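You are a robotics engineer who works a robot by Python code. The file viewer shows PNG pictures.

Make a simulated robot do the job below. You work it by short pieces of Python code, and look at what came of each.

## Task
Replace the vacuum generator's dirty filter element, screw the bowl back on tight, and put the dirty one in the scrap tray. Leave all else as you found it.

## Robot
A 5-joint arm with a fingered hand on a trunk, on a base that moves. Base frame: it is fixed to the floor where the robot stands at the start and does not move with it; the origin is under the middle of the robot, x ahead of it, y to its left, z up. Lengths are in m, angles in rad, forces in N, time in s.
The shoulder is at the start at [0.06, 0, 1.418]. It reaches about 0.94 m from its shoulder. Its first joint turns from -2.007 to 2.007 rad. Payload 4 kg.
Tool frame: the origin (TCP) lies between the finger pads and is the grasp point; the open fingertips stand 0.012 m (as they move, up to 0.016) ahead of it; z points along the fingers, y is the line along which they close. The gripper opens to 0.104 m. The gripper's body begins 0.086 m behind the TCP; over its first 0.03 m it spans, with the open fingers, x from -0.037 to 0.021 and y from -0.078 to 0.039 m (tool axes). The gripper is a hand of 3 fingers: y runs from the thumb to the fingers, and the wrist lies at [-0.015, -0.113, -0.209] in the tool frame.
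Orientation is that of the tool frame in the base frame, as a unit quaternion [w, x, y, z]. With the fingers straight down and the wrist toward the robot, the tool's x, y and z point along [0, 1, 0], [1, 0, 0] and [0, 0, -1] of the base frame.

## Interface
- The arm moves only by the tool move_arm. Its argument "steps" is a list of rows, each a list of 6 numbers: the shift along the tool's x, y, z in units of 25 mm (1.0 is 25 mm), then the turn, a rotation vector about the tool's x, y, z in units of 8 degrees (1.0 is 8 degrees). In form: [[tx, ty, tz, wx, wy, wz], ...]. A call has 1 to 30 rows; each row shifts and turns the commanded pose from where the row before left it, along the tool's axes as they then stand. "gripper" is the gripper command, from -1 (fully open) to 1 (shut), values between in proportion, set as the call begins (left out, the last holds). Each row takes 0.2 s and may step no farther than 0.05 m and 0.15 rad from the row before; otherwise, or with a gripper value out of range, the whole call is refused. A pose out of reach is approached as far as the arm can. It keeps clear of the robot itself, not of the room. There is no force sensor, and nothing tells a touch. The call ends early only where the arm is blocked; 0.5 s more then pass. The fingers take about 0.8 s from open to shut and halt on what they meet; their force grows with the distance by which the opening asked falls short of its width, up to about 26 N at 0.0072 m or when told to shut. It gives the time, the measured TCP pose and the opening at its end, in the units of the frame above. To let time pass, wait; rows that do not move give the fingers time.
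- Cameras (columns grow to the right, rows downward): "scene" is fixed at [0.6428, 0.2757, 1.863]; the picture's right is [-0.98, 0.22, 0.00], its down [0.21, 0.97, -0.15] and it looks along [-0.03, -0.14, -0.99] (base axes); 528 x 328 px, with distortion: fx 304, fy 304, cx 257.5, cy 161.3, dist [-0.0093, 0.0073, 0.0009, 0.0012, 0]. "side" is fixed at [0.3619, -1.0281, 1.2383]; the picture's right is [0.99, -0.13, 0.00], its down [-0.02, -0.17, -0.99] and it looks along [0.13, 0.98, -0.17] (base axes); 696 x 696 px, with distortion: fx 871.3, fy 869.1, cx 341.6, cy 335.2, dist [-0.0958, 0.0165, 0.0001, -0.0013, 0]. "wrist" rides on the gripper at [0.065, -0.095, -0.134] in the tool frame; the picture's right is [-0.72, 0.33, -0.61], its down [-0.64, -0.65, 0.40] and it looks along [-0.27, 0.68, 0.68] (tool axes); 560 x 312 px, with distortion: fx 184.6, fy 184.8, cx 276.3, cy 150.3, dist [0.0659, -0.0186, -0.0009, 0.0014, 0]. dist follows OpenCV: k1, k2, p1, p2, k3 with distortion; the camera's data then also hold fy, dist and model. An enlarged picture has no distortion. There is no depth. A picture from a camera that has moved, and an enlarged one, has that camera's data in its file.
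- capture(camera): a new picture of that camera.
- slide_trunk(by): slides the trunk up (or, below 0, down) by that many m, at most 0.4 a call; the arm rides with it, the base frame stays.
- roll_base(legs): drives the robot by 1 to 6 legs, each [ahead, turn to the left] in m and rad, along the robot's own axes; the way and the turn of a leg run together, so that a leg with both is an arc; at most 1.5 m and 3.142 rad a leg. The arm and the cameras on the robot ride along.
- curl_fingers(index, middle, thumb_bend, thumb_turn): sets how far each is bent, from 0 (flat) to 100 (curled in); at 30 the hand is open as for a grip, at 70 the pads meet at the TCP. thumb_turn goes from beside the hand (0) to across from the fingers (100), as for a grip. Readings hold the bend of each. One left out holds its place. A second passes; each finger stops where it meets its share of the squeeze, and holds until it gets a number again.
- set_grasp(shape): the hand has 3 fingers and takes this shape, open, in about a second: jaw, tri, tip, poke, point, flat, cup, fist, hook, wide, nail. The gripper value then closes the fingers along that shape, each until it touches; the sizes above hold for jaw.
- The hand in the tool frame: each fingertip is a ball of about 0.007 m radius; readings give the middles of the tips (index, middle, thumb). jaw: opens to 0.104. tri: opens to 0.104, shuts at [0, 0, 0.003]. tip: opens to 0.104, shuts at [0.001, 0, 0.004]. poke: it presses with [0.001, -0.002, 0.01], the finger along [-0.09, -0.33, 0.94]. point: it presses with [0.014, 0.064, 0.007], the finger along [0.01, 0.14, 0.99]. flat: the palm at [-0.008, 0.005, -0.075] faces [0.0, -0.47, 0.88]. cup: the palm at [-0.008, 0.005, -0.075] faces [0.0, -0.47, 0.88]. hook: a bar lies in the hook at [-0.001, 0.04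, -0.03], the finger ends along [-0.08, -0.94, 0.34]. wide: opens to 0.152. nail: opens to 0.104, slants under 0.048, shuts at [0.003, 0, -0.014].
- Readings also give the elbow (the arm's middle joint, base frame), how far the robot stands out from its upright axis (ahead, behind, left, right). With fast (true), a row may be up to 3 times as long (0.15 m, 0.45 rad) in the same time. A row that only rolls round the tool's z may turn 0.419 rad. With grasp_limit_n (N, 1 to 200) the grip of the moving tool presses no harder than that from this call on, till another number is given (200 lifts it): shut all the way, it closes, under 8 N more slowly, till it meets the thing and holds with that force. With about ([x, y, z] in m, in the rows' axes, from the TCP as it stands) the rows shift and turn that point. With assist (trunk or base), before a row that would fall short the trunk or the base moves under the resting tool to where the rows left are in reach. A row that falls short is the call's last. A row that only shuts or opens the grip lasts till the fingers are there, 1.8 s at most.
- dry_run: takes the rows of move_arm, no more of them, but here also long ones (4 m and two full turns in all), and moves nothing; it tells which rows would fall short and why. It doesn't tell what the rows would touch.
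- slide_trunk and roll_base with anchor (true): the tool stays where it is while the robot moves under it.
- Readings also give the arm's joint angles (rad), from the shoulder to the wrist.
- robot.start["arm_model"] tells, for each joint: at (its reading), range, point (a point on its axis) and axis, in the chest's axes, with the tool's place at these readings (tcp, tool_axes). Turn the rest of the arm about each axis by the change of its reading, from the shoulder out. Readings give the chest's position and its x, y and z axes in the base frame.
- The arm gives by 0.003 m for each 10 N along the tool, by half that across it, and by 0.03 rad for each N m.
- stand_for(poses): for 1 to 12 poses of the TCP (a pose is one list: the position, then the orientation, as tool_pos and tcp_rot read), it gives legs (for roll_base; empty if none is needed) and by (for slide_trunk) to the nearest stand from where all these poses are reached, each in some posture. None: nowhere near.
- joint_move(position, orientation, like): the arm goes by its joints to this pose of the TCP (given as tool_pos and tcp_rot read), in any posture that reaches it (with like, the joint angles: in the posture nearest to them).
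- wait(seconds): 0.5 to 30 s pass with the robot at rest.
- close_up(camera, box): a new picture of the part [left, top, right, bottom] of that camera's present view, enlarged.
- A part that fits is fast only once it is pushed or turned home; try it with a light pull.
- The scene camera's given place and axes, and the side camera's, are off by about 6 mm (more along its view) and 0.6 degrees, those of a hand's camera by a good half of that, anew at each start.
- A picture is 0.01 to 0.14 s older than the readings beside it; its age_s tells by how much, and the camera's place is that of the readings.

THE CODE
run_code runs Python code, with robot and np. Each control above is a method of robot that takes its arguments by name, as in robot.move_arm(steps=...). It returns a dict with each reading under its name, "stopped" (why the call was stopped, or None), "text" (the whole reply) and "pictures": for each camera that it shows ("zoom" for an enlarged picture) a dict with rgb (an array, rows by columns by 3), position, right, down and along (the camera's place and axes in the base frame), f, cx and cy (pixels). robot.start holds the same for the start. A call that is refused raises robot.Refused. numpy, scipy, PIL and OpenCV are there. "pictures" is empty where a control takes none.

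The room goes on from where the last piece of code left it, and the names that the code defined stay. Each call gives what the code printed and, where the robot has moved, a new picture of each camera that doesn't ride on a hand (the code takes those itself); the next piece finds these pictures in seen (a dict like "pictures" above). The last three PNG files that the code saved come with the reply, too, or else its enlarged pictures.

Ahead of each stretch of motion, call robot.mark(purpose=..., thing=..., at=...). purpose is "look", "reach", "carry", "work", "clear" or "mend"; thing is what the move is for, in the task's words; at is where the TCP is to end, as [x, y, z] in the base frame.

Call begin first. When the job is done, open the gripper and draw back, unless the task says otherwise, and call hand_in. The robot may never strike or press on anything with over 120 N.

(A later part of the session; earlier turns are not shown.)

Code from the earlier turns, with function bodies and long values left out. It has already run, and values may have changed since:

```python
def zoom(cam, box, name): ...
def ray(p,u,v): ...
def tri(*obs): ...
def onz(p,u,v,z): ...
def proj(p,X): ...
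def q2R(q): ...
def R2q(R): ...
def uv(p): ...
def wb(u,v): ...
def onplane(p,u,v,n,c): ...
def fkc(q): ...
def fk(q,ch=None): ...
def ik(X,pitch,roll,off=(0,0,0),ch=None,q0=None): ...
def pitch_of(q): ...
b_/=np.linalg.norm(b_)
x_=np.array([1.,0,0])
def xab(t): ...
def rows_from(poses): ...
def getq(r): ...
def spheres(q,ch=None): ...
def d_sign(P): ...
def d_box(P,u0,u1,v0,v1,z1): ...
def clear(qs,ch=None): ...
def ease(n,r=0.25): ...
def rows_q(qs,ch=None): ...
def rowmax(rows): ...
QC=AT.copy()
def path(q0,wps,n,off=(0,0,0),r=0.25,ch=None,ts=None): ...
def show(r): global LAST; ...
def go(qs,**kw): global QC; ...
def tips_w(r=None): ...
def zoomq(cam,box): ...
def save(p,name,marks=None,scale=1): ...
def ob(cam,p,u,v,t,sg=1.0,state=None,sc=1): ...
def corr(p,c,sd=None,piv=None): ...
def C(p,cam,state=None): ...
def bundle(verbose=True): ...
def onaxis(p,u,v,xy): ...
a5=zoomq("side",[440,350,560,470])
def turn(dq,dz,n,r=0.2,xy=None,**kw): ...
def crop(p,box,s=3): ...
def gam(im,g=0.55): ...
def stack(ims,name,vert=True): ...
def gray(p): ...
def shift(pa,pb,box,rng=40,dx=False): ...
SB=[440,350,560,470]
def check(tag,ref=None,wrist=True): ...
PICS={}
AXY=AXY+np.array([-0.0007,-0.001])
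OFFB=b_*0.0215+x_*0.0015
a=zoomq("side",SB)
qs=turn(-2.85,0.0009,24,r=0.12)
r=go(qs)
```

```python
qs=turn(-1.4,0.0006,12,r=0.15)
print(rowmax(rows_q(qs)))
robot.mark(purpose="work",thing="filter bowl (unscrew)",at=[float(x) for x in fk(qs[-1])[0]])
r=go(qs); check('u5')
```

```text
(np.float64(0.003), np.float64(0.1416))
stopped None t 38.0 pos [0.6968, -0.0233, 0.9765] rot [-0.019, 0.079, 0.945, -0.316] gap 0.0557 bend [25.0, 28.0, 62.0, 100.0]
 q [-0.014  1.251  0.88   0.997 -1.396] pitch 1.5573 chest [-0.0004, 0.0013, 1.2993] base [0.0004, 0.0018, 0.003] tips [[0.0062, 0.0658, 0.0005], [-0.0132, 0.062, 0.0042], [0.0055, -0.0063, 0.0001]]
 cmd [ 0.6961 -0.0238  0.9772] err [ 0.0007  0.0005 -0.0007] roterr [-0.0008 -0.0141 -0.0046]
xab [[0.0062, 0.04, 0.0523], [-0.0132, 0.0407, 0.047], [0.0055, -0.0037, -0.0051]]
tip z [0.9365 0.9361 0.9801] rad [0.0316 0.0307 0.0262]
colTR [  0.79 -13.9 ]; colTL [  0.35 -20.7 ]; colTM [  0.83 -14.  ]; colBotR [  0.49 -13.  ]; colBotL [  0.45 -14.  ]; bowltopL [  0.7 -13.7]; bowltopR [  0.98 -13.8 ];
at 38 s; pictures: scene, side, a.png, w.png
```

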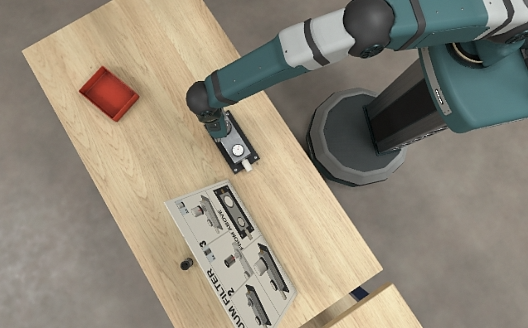

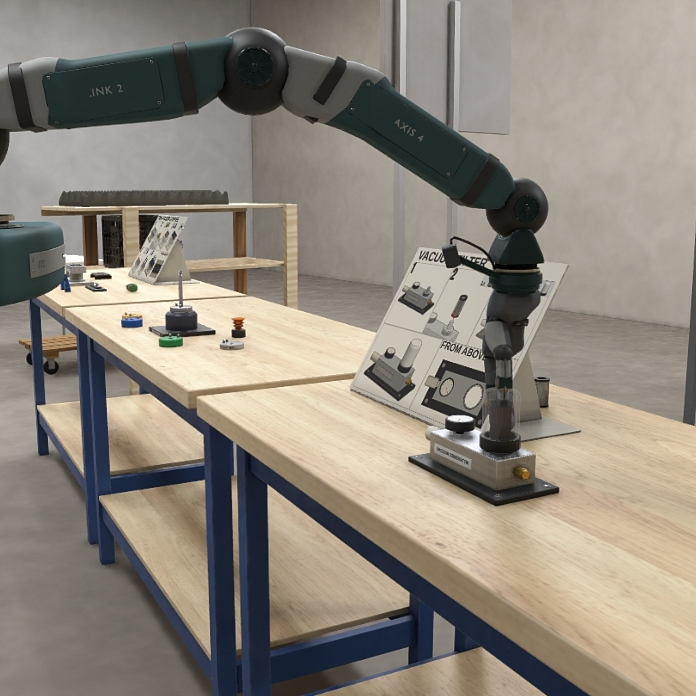

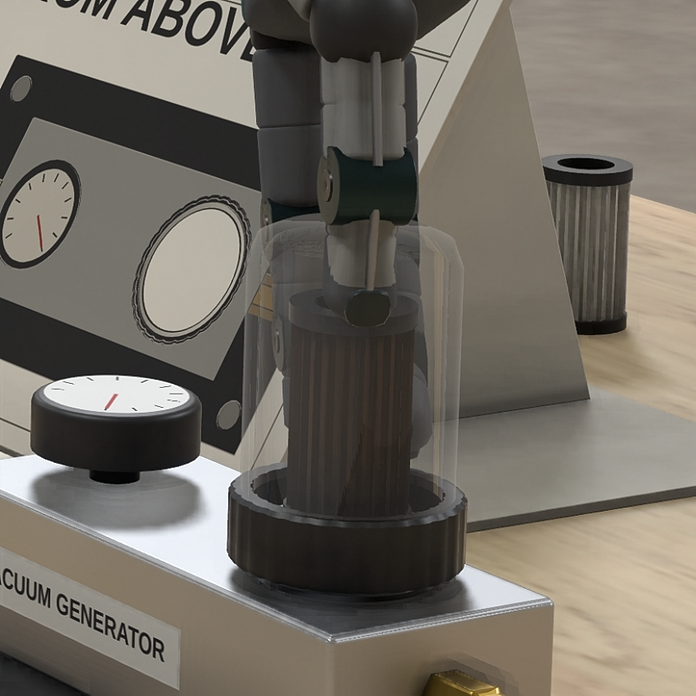

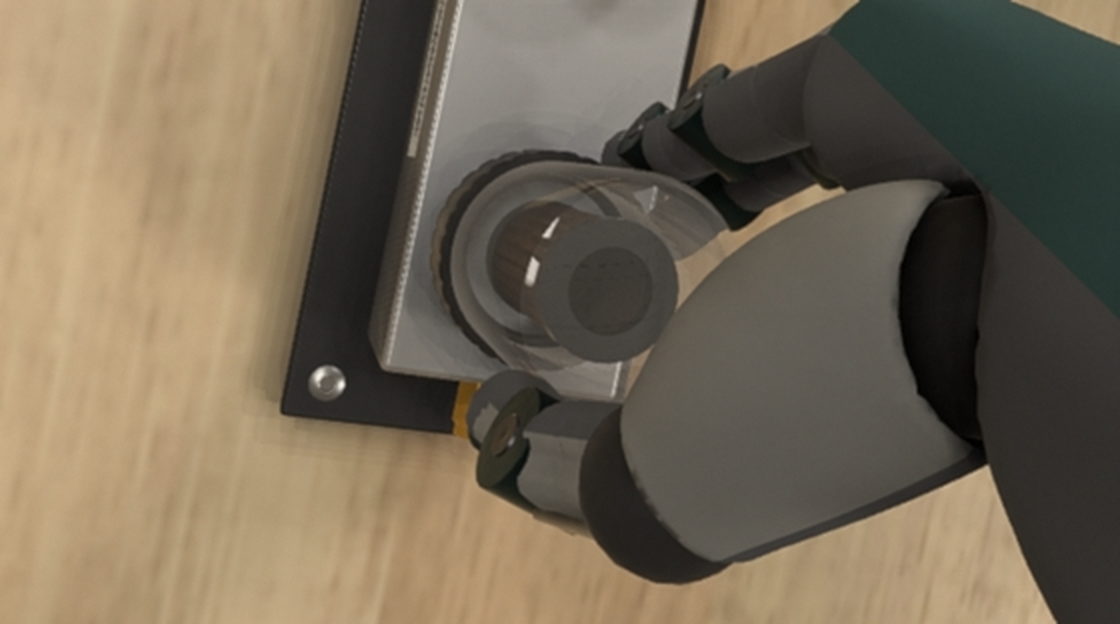

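```python
qs=turn(-1.5,0.0005,13,r=0.15)
robot.mark(purpose="work",thing="filter bowl (unscrew)",at=[float(x) for x in fk(qs[-1])[0]])
r=go(qs); check('u6')
```

```text
stopped None t 41.0 pos [0.7207, -0.0032, 0.9765] rot [0.198, -0.595, 0.738, -0.247] gap 0.0563 bend [27.0, 30.0, 63.0, 100.0]
 q [-0.028  1.157  1.073  0.913 -2.901] pitch 1.5723 chest [0.0006, 0.0015, 1.298] base [0.0004, 0.0018, 0.003] tips [[0.0058, 0.0626, 0.0016], [-0.0136, 0.0602, 0.0048], [0.003, -0.0092, 0.0011]]
 cmd [ 0.7193 -0.0055  0.9777] err [ 0.0014  0.0023 -0.0012] roterr [-0.0015  0.0015  0.0004]
xab [[0.0058, 0.0389, 0.049], [-0.0136, 0.0401, 0.0452], [0.003, -0.0047, -0.008]]
tip z [0.9376 0.9365 0.9812] rad [0.0268 0.0288 0.0304]
colTR [  0.99 -15.8 ]; colTL [  0.42 -22.8 ]; colTM [  0.96 -16.  ]; colBotR [  0.48 -15.5 ]; colBotL [  0.47 -15.8 ]; bowltopL [  0.63 -15.4 ]; bowltopR [  0.94 -16.  ];
at 41 s; pictures: scene, side, a.png, w.png
```

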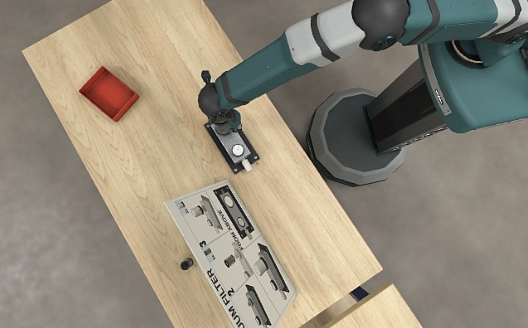

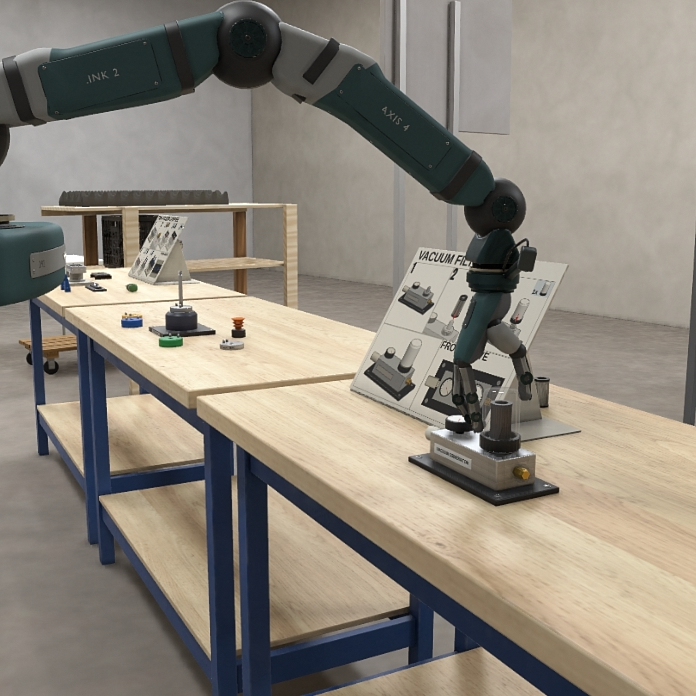

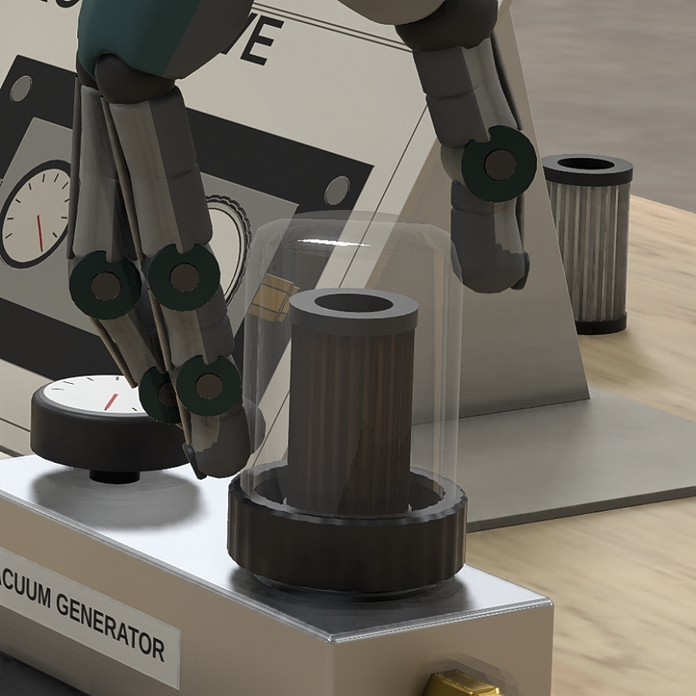

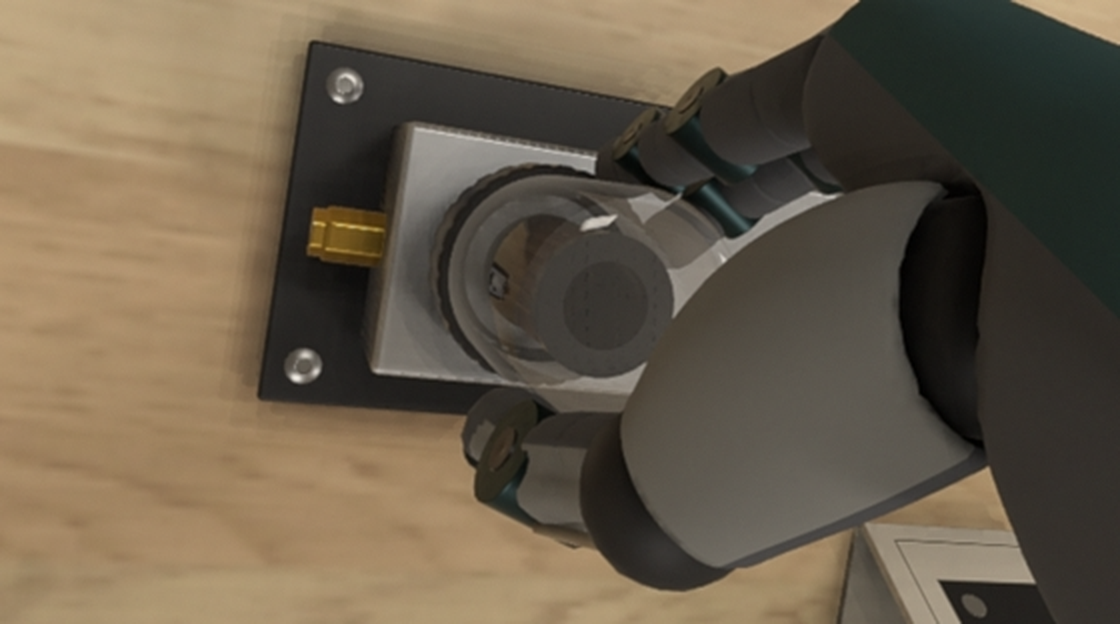

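```python
robot.mark(purpose="reach",thing="filter bowl (new grip for next stroke)",at=[0.718,0.006,0.978])
r=robot.curl_fingers(index=20,middle=20,thumb_bend=56); show(r)
a=zoomq("side",SB); PICS['o3']=a; s=shift(a5,a,(330,533,380,548),30); print(s); save(a,'a0.png')
PICS['o3w']=zoomq("wrist",[190,110,350,230]); PICS['o3r']=LAST
if abs(s[1]+16)<0.8:
    qs=path(QC,[(np.r_[AXY,0.9778],np.pi/2,2.85)],26,off=OFFB,r=0.2)
    r=go(qs,fast=True)
    a=zoomq("side",SB); PICS['o4']=a; print(shift(a5,a,(330,533,380,548),30))
    PICS['o4w']=zoomq("wrist",[190,110,350,230]); PICS['o4r']=LAST
    r=robot.curl_fingers(index=36,middle=36,thumb_bend=82); show(r); print(xab(r['fingertips']))
    qs=turn(-1.6,0.0006,14,r=0.15)
    robot.mark(purpose="work",thing="filter bowl (unscrew)",at=[float(x) for x in fk(qs[-1])[0]])
    r=go(qs); check('u7')
```

```text
stopped None t 42.2 pos [0.719, -0.0055, 0.9762] rot [0.2, -0.594, 0.738, -0.249] gap 0.0742 bend [26.0, 20.0, 58.0, 99.0]
 q [-0.026  1.152  1.086  0.904 -2.901] pitch 1.5713 chest [-0.0, 0.0007, 1.2984] base [0.0004, 0.0018, 0.003] tips [[0.0058, 0.0626, 0.0016], [-0.0104, 0.0757, -0.0004], [0.0008, -0.027, 0.0022]]
[  0.95 -16.  ]
stopped None t 47.6 pos [0.7168, 0.0066, 0.977] rot [-0.256, 0.765, -0.56, 0.189] gap 0.0854 bend [20.0, 20.0, 58.0, 99.0]
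 q [-0.016  1.124  1.141  0.873  2.85 ] pitch 1.5673 chest [-0.0, 0.0007, 1.2984] base [0.0004, 0.0018, 0.003] tips [[0.0069, 0.0728, -0.0047], [-0.0104, 0.0757, -0.0004], [-0.0001, -0.0273, 0.0028]]
 cmd [0.718  0.0056 0.9778] err [-0.0012  0.001  -0.0008] roterr [-0.0018 -0.0026 -0.0006]
[  0.9 -15.8]
stopped None t 48.9 pos [0.7171, 0.0071, 0.9767] rot [-0.254, 0.767, -0.559, 0.185] gap 0.0558 bend [30.0, 30.0, 62.0, 100.0]
 q [-0.016  1.129  1.131  0.887  2.847] pitch 1.5763 chest [0.0004, 0.0009, 1.2984] base [0.0004, 0.0018, 0.003] tips [[0.0056, 0.0601, 0.0023], [-0.012, 0.0593, 0.0052], [0.0049, -0.0113, 0.0015]]
[[ 0.0056  0.038   0.0466]
 [-0.012   0.0398  0.0442]
 [ 0.0049 -0.0056 -0.0099]]
stopped None t 52.0 pos [0.6908, 0.0172, 0.9778] rot [-0.313, 0.939, 0.135, -0.042] gap 0.0559 bend [29.0, 30.0, 62.0, 98.0]
 q [0.033 1.14  1.105 0.892 1.255] pitch 1.5663 chest [0.0005, 0.0008, 1.2984] base [0.0004, 0.0018, 0.003] tips [[0.0068, 0.0613, 0.0027], [-0.0115, 0.0591, 0.0045], [0.0061, -0.0102, 0.0006]]
 cmd [0.6904 0.0178 0.9784] err [ 0.0004 -0.0006 -0.0006] roterr [-0.0013 -0.0063 -0.0048]
xab [[0.0068, 0.039, 0.0473], [-0.0115, 0.0392, 0.0445], [0.0061, -0.0057, -0.0085]]
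tip z [0.9389 0.9387 0.9835] rad [0.0272 0.027  0.0297]
colTR [  0.52 -17.4 ]; colTL [  0.36 -18.  ]; colTM [  0.27 -17.  ]; colBotR [  0.54 -17.  ]; colBotL [  0.45 -18.  ]; bowltopL [  0.76 -17.6 ]; bowltopR [0.39 1.4 ];
at 52 s; pictures: scene, side, a0.png, a.png, w.png
```

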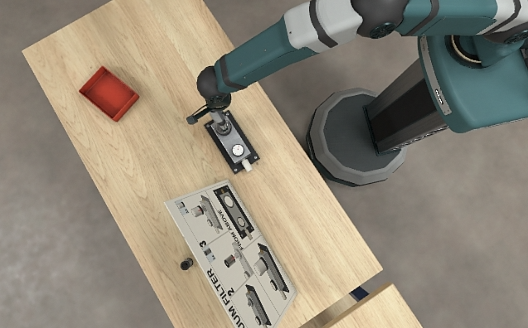

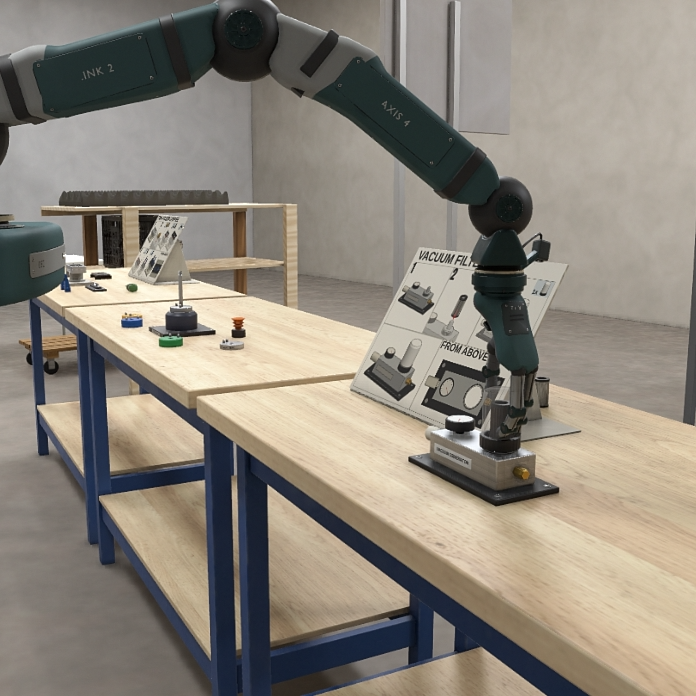

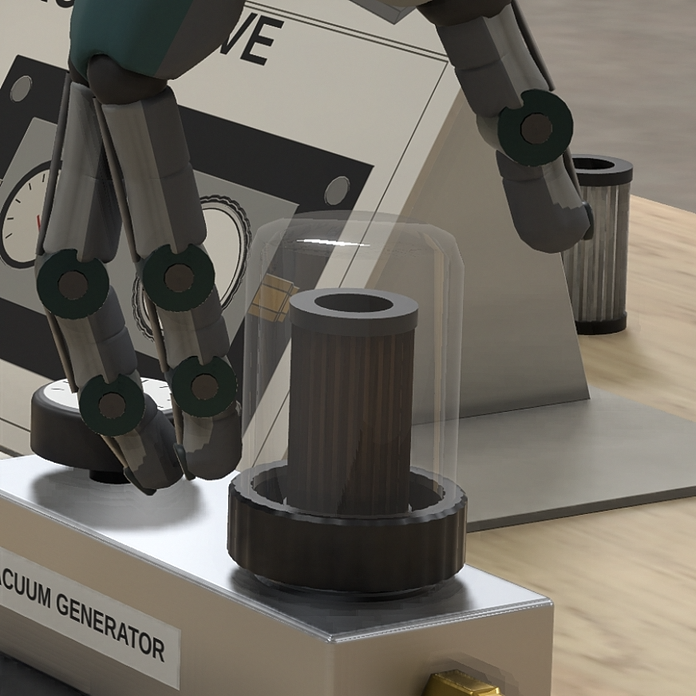

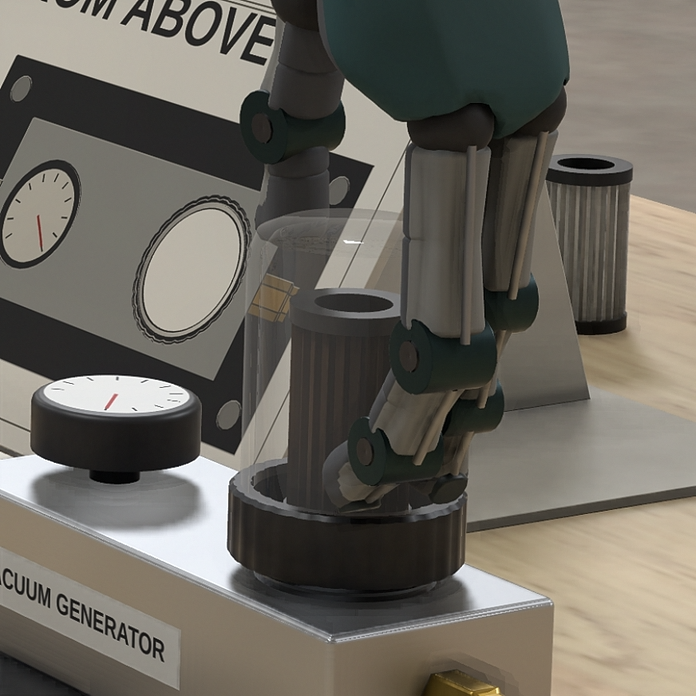

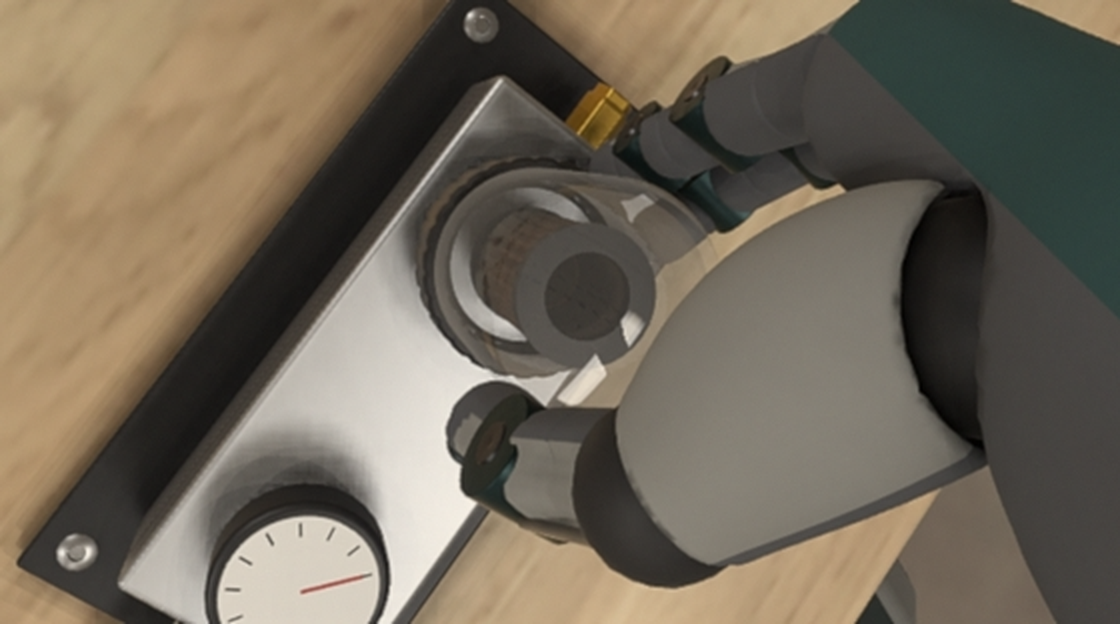

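```python
qs=turn(-1.25,0.002,11,r=0.15)
robot.mark(purpose="work",thing="filter bowl (unscrew)",at=[float(x) for x in fk(qs[-1])[0]])
r=go(qs); check('u8')
```

```text
stopped None t 54.4 pos [0.6774, -0.0039, 0.9791] rot [-0.222, 0.683, 0.662, -0.216] gap 0.0553 bend [28.0, 29.0, 62.0, 99.0]
 q [0.03  1.218 0.937 0.97  0.003] pitch 1.5543 chest [0.0009, 0.0011, 1.2981] base [0.0004, 0.0018, 0.003] tips [[0.006, 0.0632, 0.0002], [-0.0114, 0.061, 0.0046], [0.0063, -0.0067, -0.0006]]
 cmd [ 0.6764 -0.0032  0.9804] err [ 0.001  -0.0007 -0.0013] roterr [-0.0016 -0.0161 -0.0012]
xab [[0.006, 0.0382, 0.0504], [-0.0114, 0.0404, 0.046], [0.0063, -0.0045, -0.005]]
tip z [0.9417 0.9395 0.9835] rad [0.0307 0.0294 0.0259]
colTR [  0.65 -25.8 ]; colTL [  0.37 -27.3 ]; colTM [  0.93 -19.8 ]; colBotR [  0.63 -18.8 ]; colBotL [  0.47 -19.8 ]; bowltopL [  0.66 -19.1 ]; bowltopR [  0.97 -19.9 ];
at 54 s; pictures: scene, side, a.png, w.png
```

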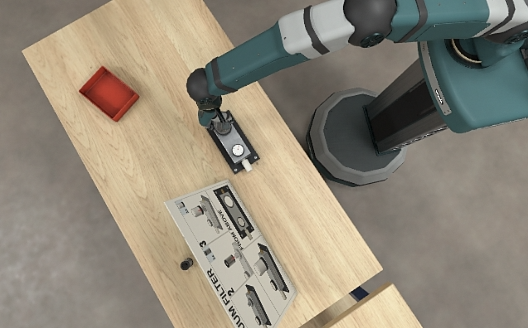

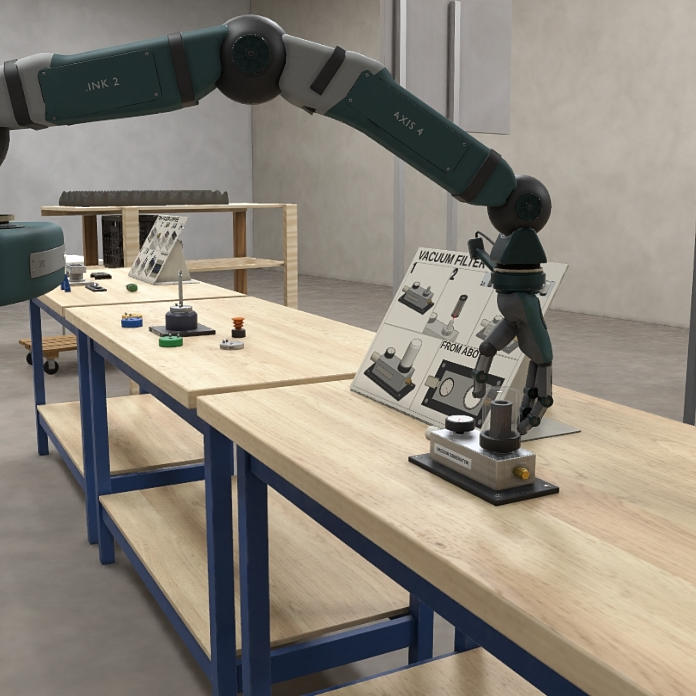

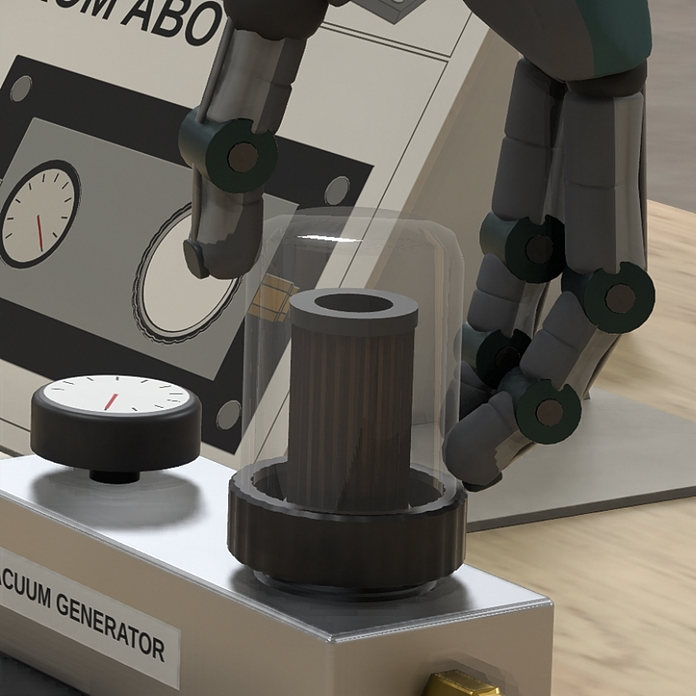

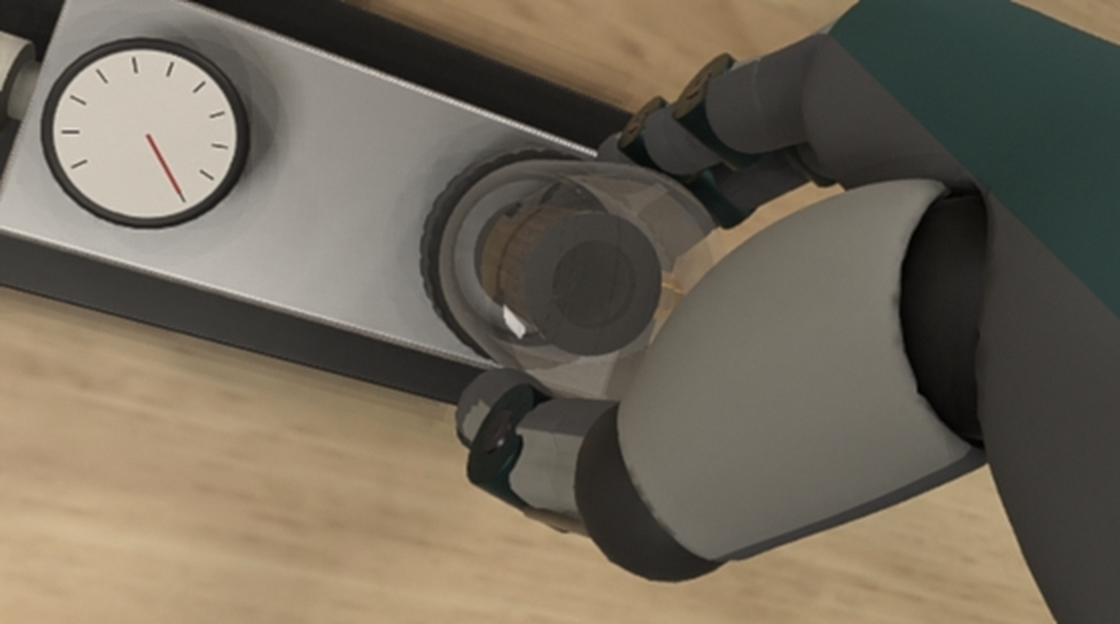

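```python
qs=turn(-1.9,0.0004,16,r=0.15)
robot.mark(purpose="work",thing="filter bowl (unscrew)",at=[float(x) for x in fk(qs[-1])[0]])
r=go(qs); check('u9')
```

```text
stopped None t 58.0 pos [0.7077, -0.021, 0.9811] rot [0.06, -0.163, 0.934, -0.314] gap 0.056 bend [28.0, 28.0, 65.0, 100.0]
 q [-0.026  1.213  0.944  0.974 -1.894] pitch 1.5603 chest [0.0008, 0.0012, 1.2981] base [0.0004, 0.0018, 0.003] tips [[0.0048, 0.0621, 0.0012], [-0.0133, 0.0621, 0.0036], [0.0033, -0.008, 0.0002]]
 cmd [ 0.7069 -0.022   0.9808] err [0.0008 0.001  0.0003] roterr [-0.001  -0.0107 -0.0057]
xab [[0.0048, 0.0383, 0.0489], [-0.0133, 0.0402, 0.0474], [0.0033, -0.0047, -0.0065]]
tip z [0.9425 0.9408 0.9858] rad [0.0279 0.0311 0.0273]
colTR [  0.99 -22.4 ]; colTL [  0.27 -21.2 ]; colTM [  0.94 -22.9 ]; colBotR [  0.71 -21.6 ]; colBotL [  0.5 -22.5]; bowltopL [  0.71 -22.2 ]; bowltopR [  0.2 -36.4];
at 58 s; pictures: scene, side, a.png, w.png
```

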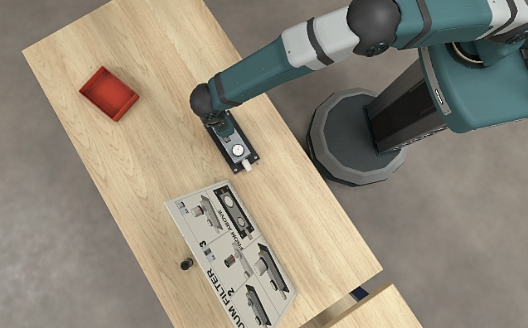

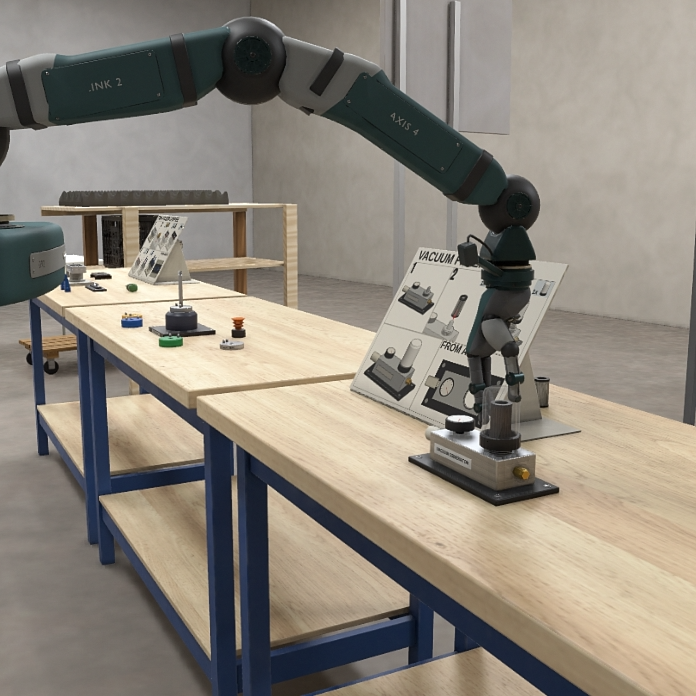

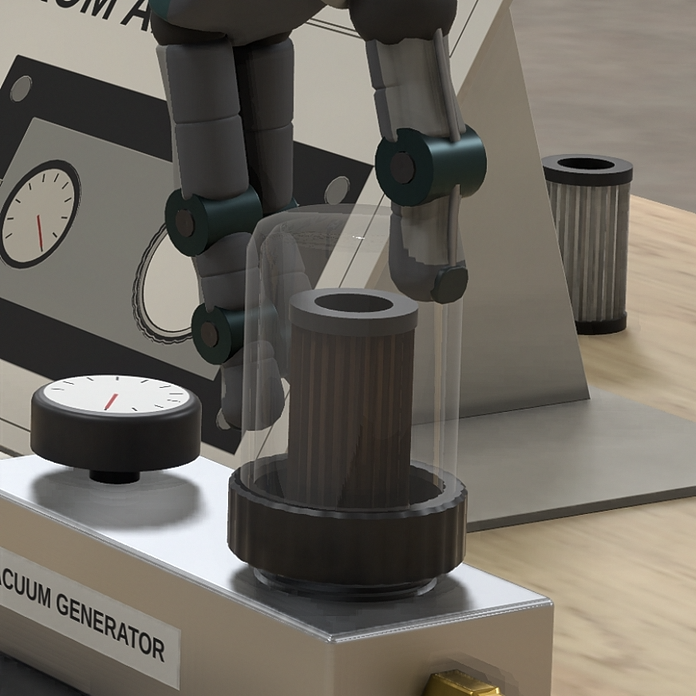

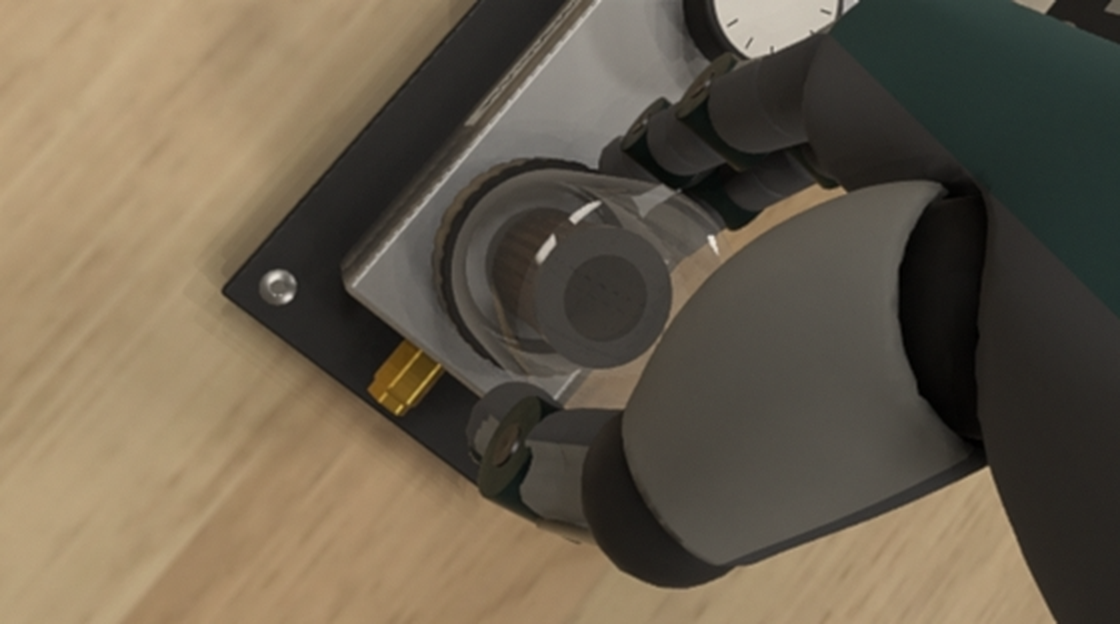

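```python
qs=turn(-1.0,0.0008,9,r=0.15)
robot.mark(purpose="work",thing="filter bowl (unscrew)",at=[float(x) for x in fk(qs[-1])[0]])
r=go(qs); check('u10')
```

```text
stopped None t 60.0 pos [0.7175, -0.0043, 0.98] rot [0.195, -0.593, 0.741, -0.246] gap 0.0554 bend [30.0, 29.0, 63.0, 100.0]
 q [-0.028  1.152  1.072  0.925 -2.892] pitch 1.5783 chest [0.0009, 0.0015, 1.2981] base [0.0004, 0.0018, 0.003] tips [[0.0061, 0.0616, 0.0019], [-0.0126, 0.0603, 0.0052], [0.0023, -0.0093, 0.0013]]
 cmd [ 0.7193 -0.0055  0.9816] err [-0.0018  0.0012 -0.0016] roterr [-0.0013  0.0073 -0.0072]
xab [[0.0061, 0.0386, 0.0481], [-0.0126, 0.0404, 0.045], [0.0023, -0.0046, -0.0082]]
tip z [0.9418 0.9398 0.9845] rad [0.0291 0.0298 0.0277]
colTR [  0.58 -23.7 ]; colTL [  0.23 -14.3 ]; colTM [  0.67 -24.1 ]; colBotR [  0.72 -23.1 ]; colBotL [  0.47 -23.9 ]; bowltopL [  0.68 -23.3 ]; bowltopR [  0.95 -24.1 ];
at 60 s; pictures: scene, side, a.png, w.png
```

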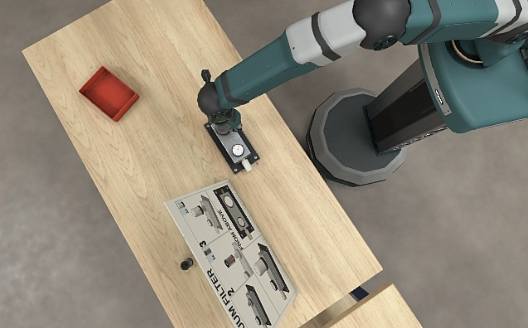

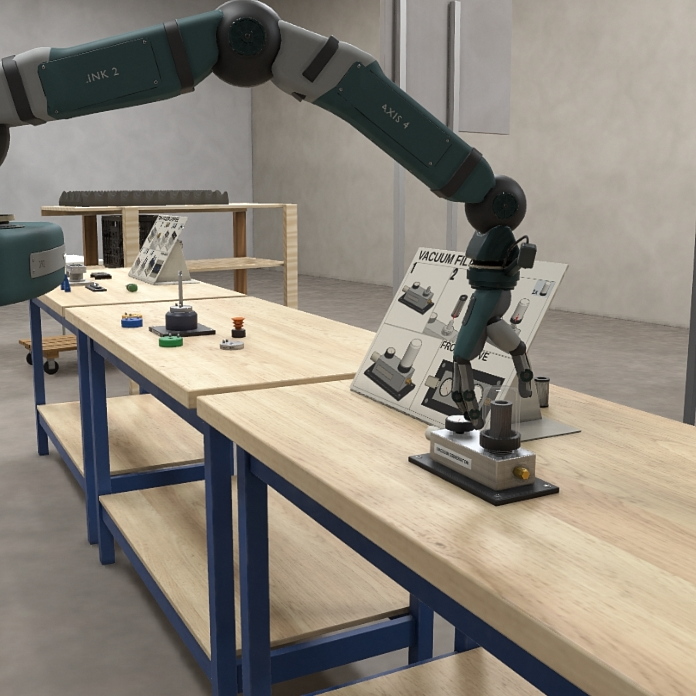

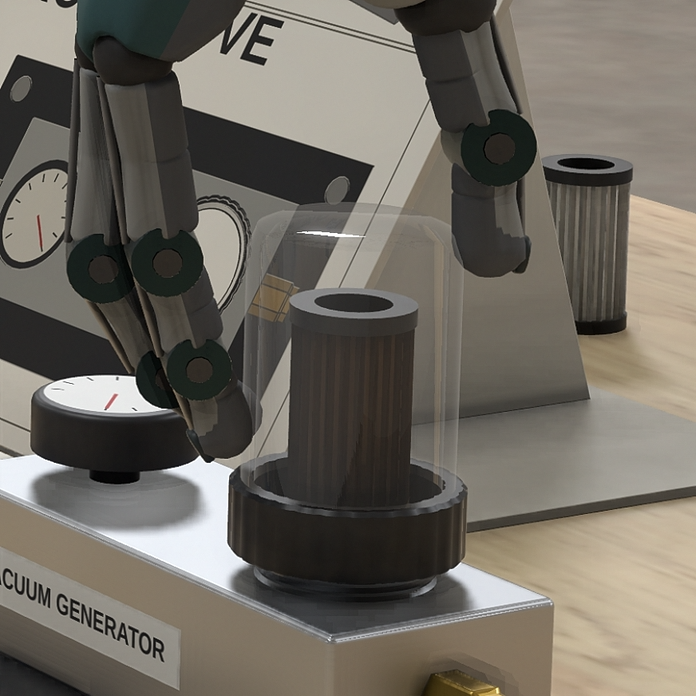

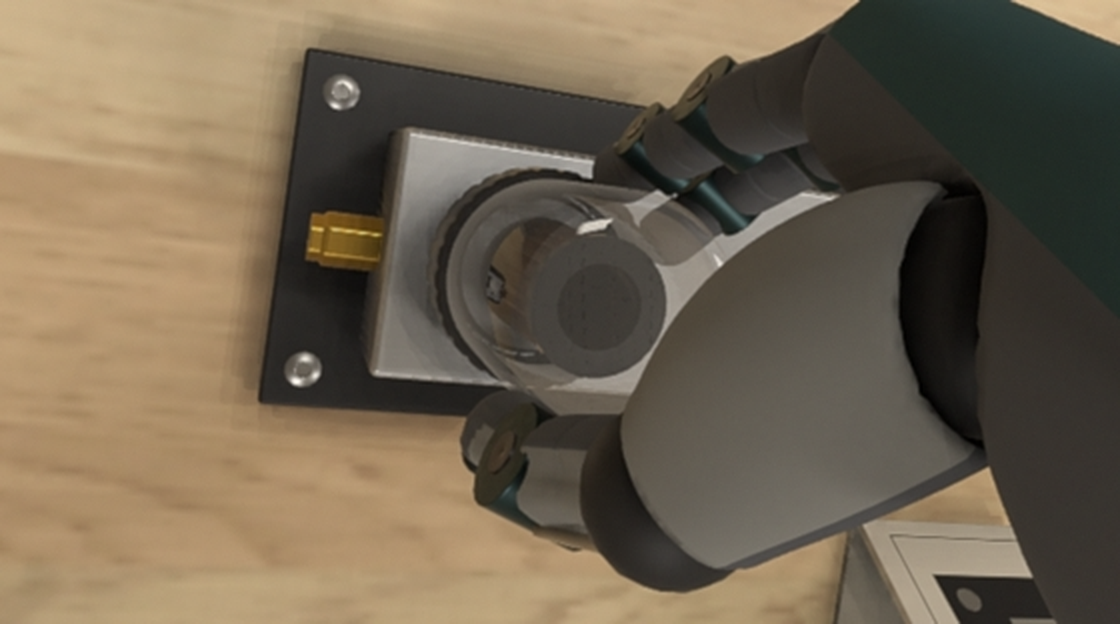

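```python
def rise(a):
    v=[shift(a5,a,box,70) for box in [(330,533,380,548),(440,522,462,540),(435,570,460,597),(230,565,250,592),(262,228,290,250),(420,232,455,255)]]
    print('rise mm',[(float(x[0]),round(-x[1]*0.2253,2)) for x in v]); return -np.median([x[1] for x in v])*0.2253
robot.mark(purpose="reach",thing="filter bowl (new grip for next stroke)",at=[0.718,0.006,0.979])
r=robot.curl_fingers(index=19,middle=19,thumb_bend=56); show(r)
a=zoomq("side",SB); PICS['o5']=a; h=rise(a)
if abs(h-5.4)<0.3:
    qs=path(QC,[(np.r_[AXY,0.9790],np.pi/2,2.85)],24,off=OFFB,r=0.2)
    r=go(qs,fast=True)
    r=robot.curl_fingers(index=36,middle=36,thumb_bend=82); show(r); print(xab(r['fingertips']))
    qs=turn(-2.85,0.0022,24,r=0.12)
    robot.mark(purpose="work",thing="filter bowl (unscrew)",at=[float(x) for x in fk(qs[-1])[0]])
    r=go(qs); a=check('u11'); rise(a)
```

```text
stopped None t 61.3 pos [0.7179, -0.0053, 0.9821] rot [0.198, -0.594, 0.739, -0.247] gap 0.0847 bend [19.0, 19.0, 58.0, 99.0]
 q [-0.026  1.143  1.087  0.915 -2.896] pitch 1.5743 chest [0.0007, 0.0008, 1.299] base [0.0004, 0.0018, 0.003] tips [[0.0078, 0.0728, -0.0036], [-0.011, 0.0769, 0.0005], [0.0002, -0.0258, 0.0034]]
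rise mm [(0.67, np.float64(5.43)), (0.58, np.float64(5.32)), (0.72, np.float64(5.18)), (0.47, np.float64(5.41)), (0.69, np.float64(5.23)), (0.96, np.float64(5.45))]
stopped None t 66.6 pos [0.7162, 0.0052, 0.981] rot [-0.257, 0.766, -0.559, 0.188] gap 0.0869 bend [19.0, 19.0, 58.0, 99.0]
 q [-0.014  1.117  1.152  0.871  2.848] pitch 1.5693 chest [0.0007, 0.0008, 1.299] base [0.0004, 0.0018, 0.003] tips [[0.0081, 0.0738, -0.004], [-0.011, 0.0769, 0.0005], [0.0004, -0.028, 0.0045]]
 cmd [0.718  0.0056 0.979 ] err [-0.0018 -0.0004  0.002 ] roterr [-0.     -0.0023  0.0029]
stopped None t 67.9 pos [0.7174, 0.0063, 0.9799] rot [-0.257, 0.767, -0.558, 0.187] gap 0.0565 bend [28.0, 29.0, 62.0, 99.0]
 q [-0.016  1.122  1.138  0.881  2.847] pitch 1.5703 chest [0.0012, 0.0011, 1.299] base [0.0004, 0.0018, 0.003] tips [[0.0062, 0.0601, 0.0013], [-0.0124, 0.0594, 0.0044], [0.0043, -0.0103, 0.0006]]
[[ 0.0062  0.0372  0.0472]
 [-0.0124  0.0393  0.0448]
 [ 0.0043 -0.0057 -0.0086]]
stopped None t 73.0 pos [0.6781, -0.0037, 0.9815] rot [-0.224, 0.685, 0.659, -0.215] gap 0.054 bend [26.0, 28.0, 63.0, 100.0]
 q [0.03  1.22  0.927 0.983 0.007] pitch 1.5593 chest [0.002, 0.0, 1.2985] base [0.0004, 0.0018, 0.003] tips [[0.0071, 0.063, 0.0007], [-0.0116, 0.0618, 0.0053], [0.0045, -0.0059, 0.0002]]
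 cmd [ 0.6764 -0.0032  0.9812] err [ 0.0017 -0.0005  0.0003] roterr [ 0.0002 -0.0143 -0.0092]
xab [[0.0071, 0.0385, 0.0499], [-0.0116, 0.0414, 0.0462], [0.0045, -0.0034, -0.0048]]
tip z [0.9438 0.9407 0.9848] rad [0.031  0.0302 0.0248]
colTR [  0.62 -28.7 ]; colTL [  0.35 -41.4 ]; colTM [  0.61 -25.6 ]; colBotR [  0.75 -24.9 ]; colBotL [  0.44 -33.  ]; bowltopL [  0.26 -32.7 ]; bowltopR [  0.44 -28.7 ]; 
rise mm [(0.61, np.float64(5.77)), (0.62, np.float64(6.47)), (0.75, np.float64(5.61)), (0.44, np.float64(7.43)), (0.29, np.float64(12.89)), (0.44, np.float64(6.47))]
at 73 s; pictures: scene, side, a.png, w.png
```

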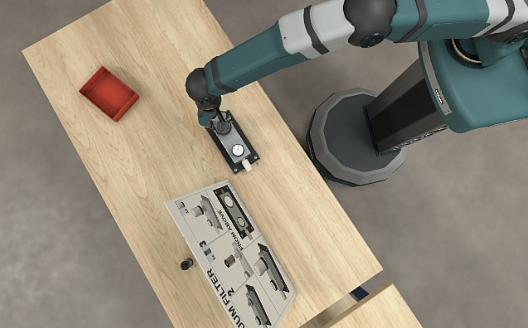

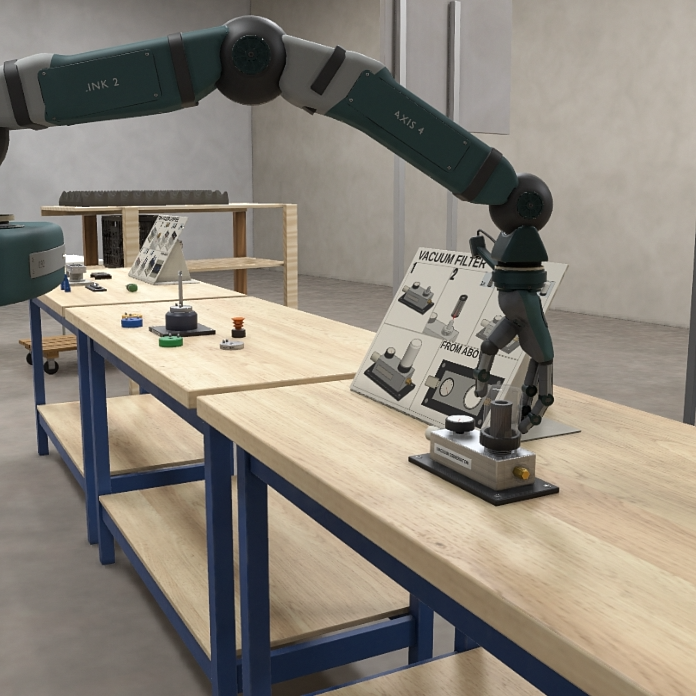

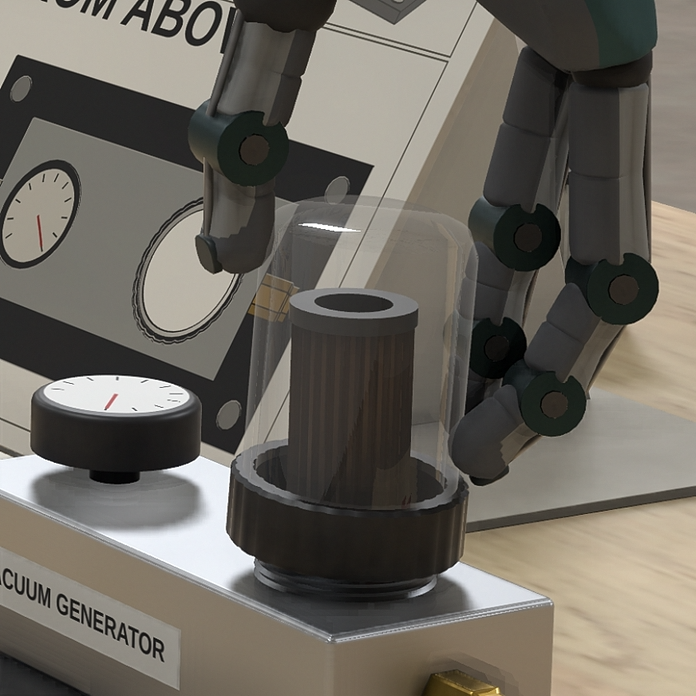

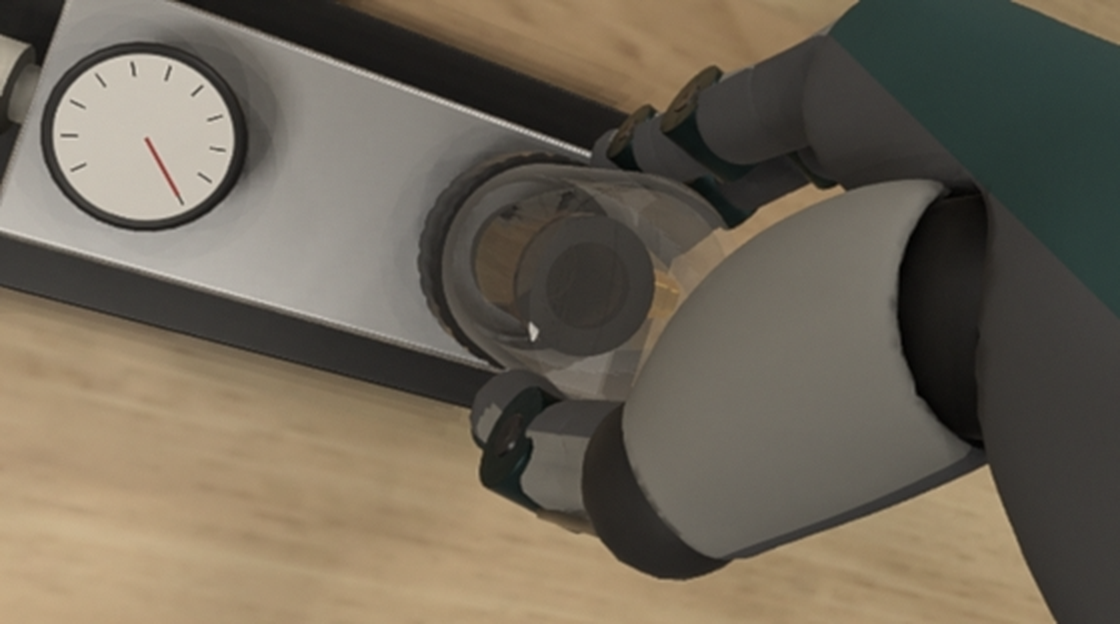

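```python
p,R,_=fk(QC); X=p+R@OFFB
qs=path(QC,[(X+[-0.001,0,0.011],np.pi/2,QC[4])],5,off=OFFB)
robot.mark(purpose="carry",thing="filter bowl",at=[0.73,-0.14,0.93])
r=go(qs); a=check('l1')
```

```text
stopped None t 74.2 pos [0.6751, -0.0027, 0.9927] rot [-0.225, 0.681, 0.662, -0.218] gap 0.0508 bend [27.0, 29.0, 65.0, 100.0]
 q [0.03  1.196 0.946 0.991 0.   ] pitch 1.5623 chest [0.0016, 0.0, 1.2985] base [0.0004, 0.0018, 0.003] tips [[0.0072, 0.062, 0.0013], [-0.0116, 0.0594, 0.0057], [0.0041, -0.0034, -0.0012]]
 cmd [ 0.6754 -0.0032  0.9922] err [-0.0003  0.0005  0.0005] roterr [ 0.0007 -0.0085  0.0011]
xab [[0.0072, 0.0383, 0.0487], [-0.0116, 0.0403, 0.044], [0.0041, -0.003, -0.002]]
tip z [0.9548 0.9528 0.9957] rad [0.0269 0.0249 0.0251]
colTR [ 0.42 -5.4 ]; colTL [ 0.41 -4.6 ]; colTM [ 0.7 25. ]; colBotR [ 0.17 41.5 ]; colBotL [  0.25 -18.3 ]; bowltopL [0.4 0.5]; bowltopR [ 0.22 19.9 ];
at 74 s; pictures: scene, side, a.png, w.png
```

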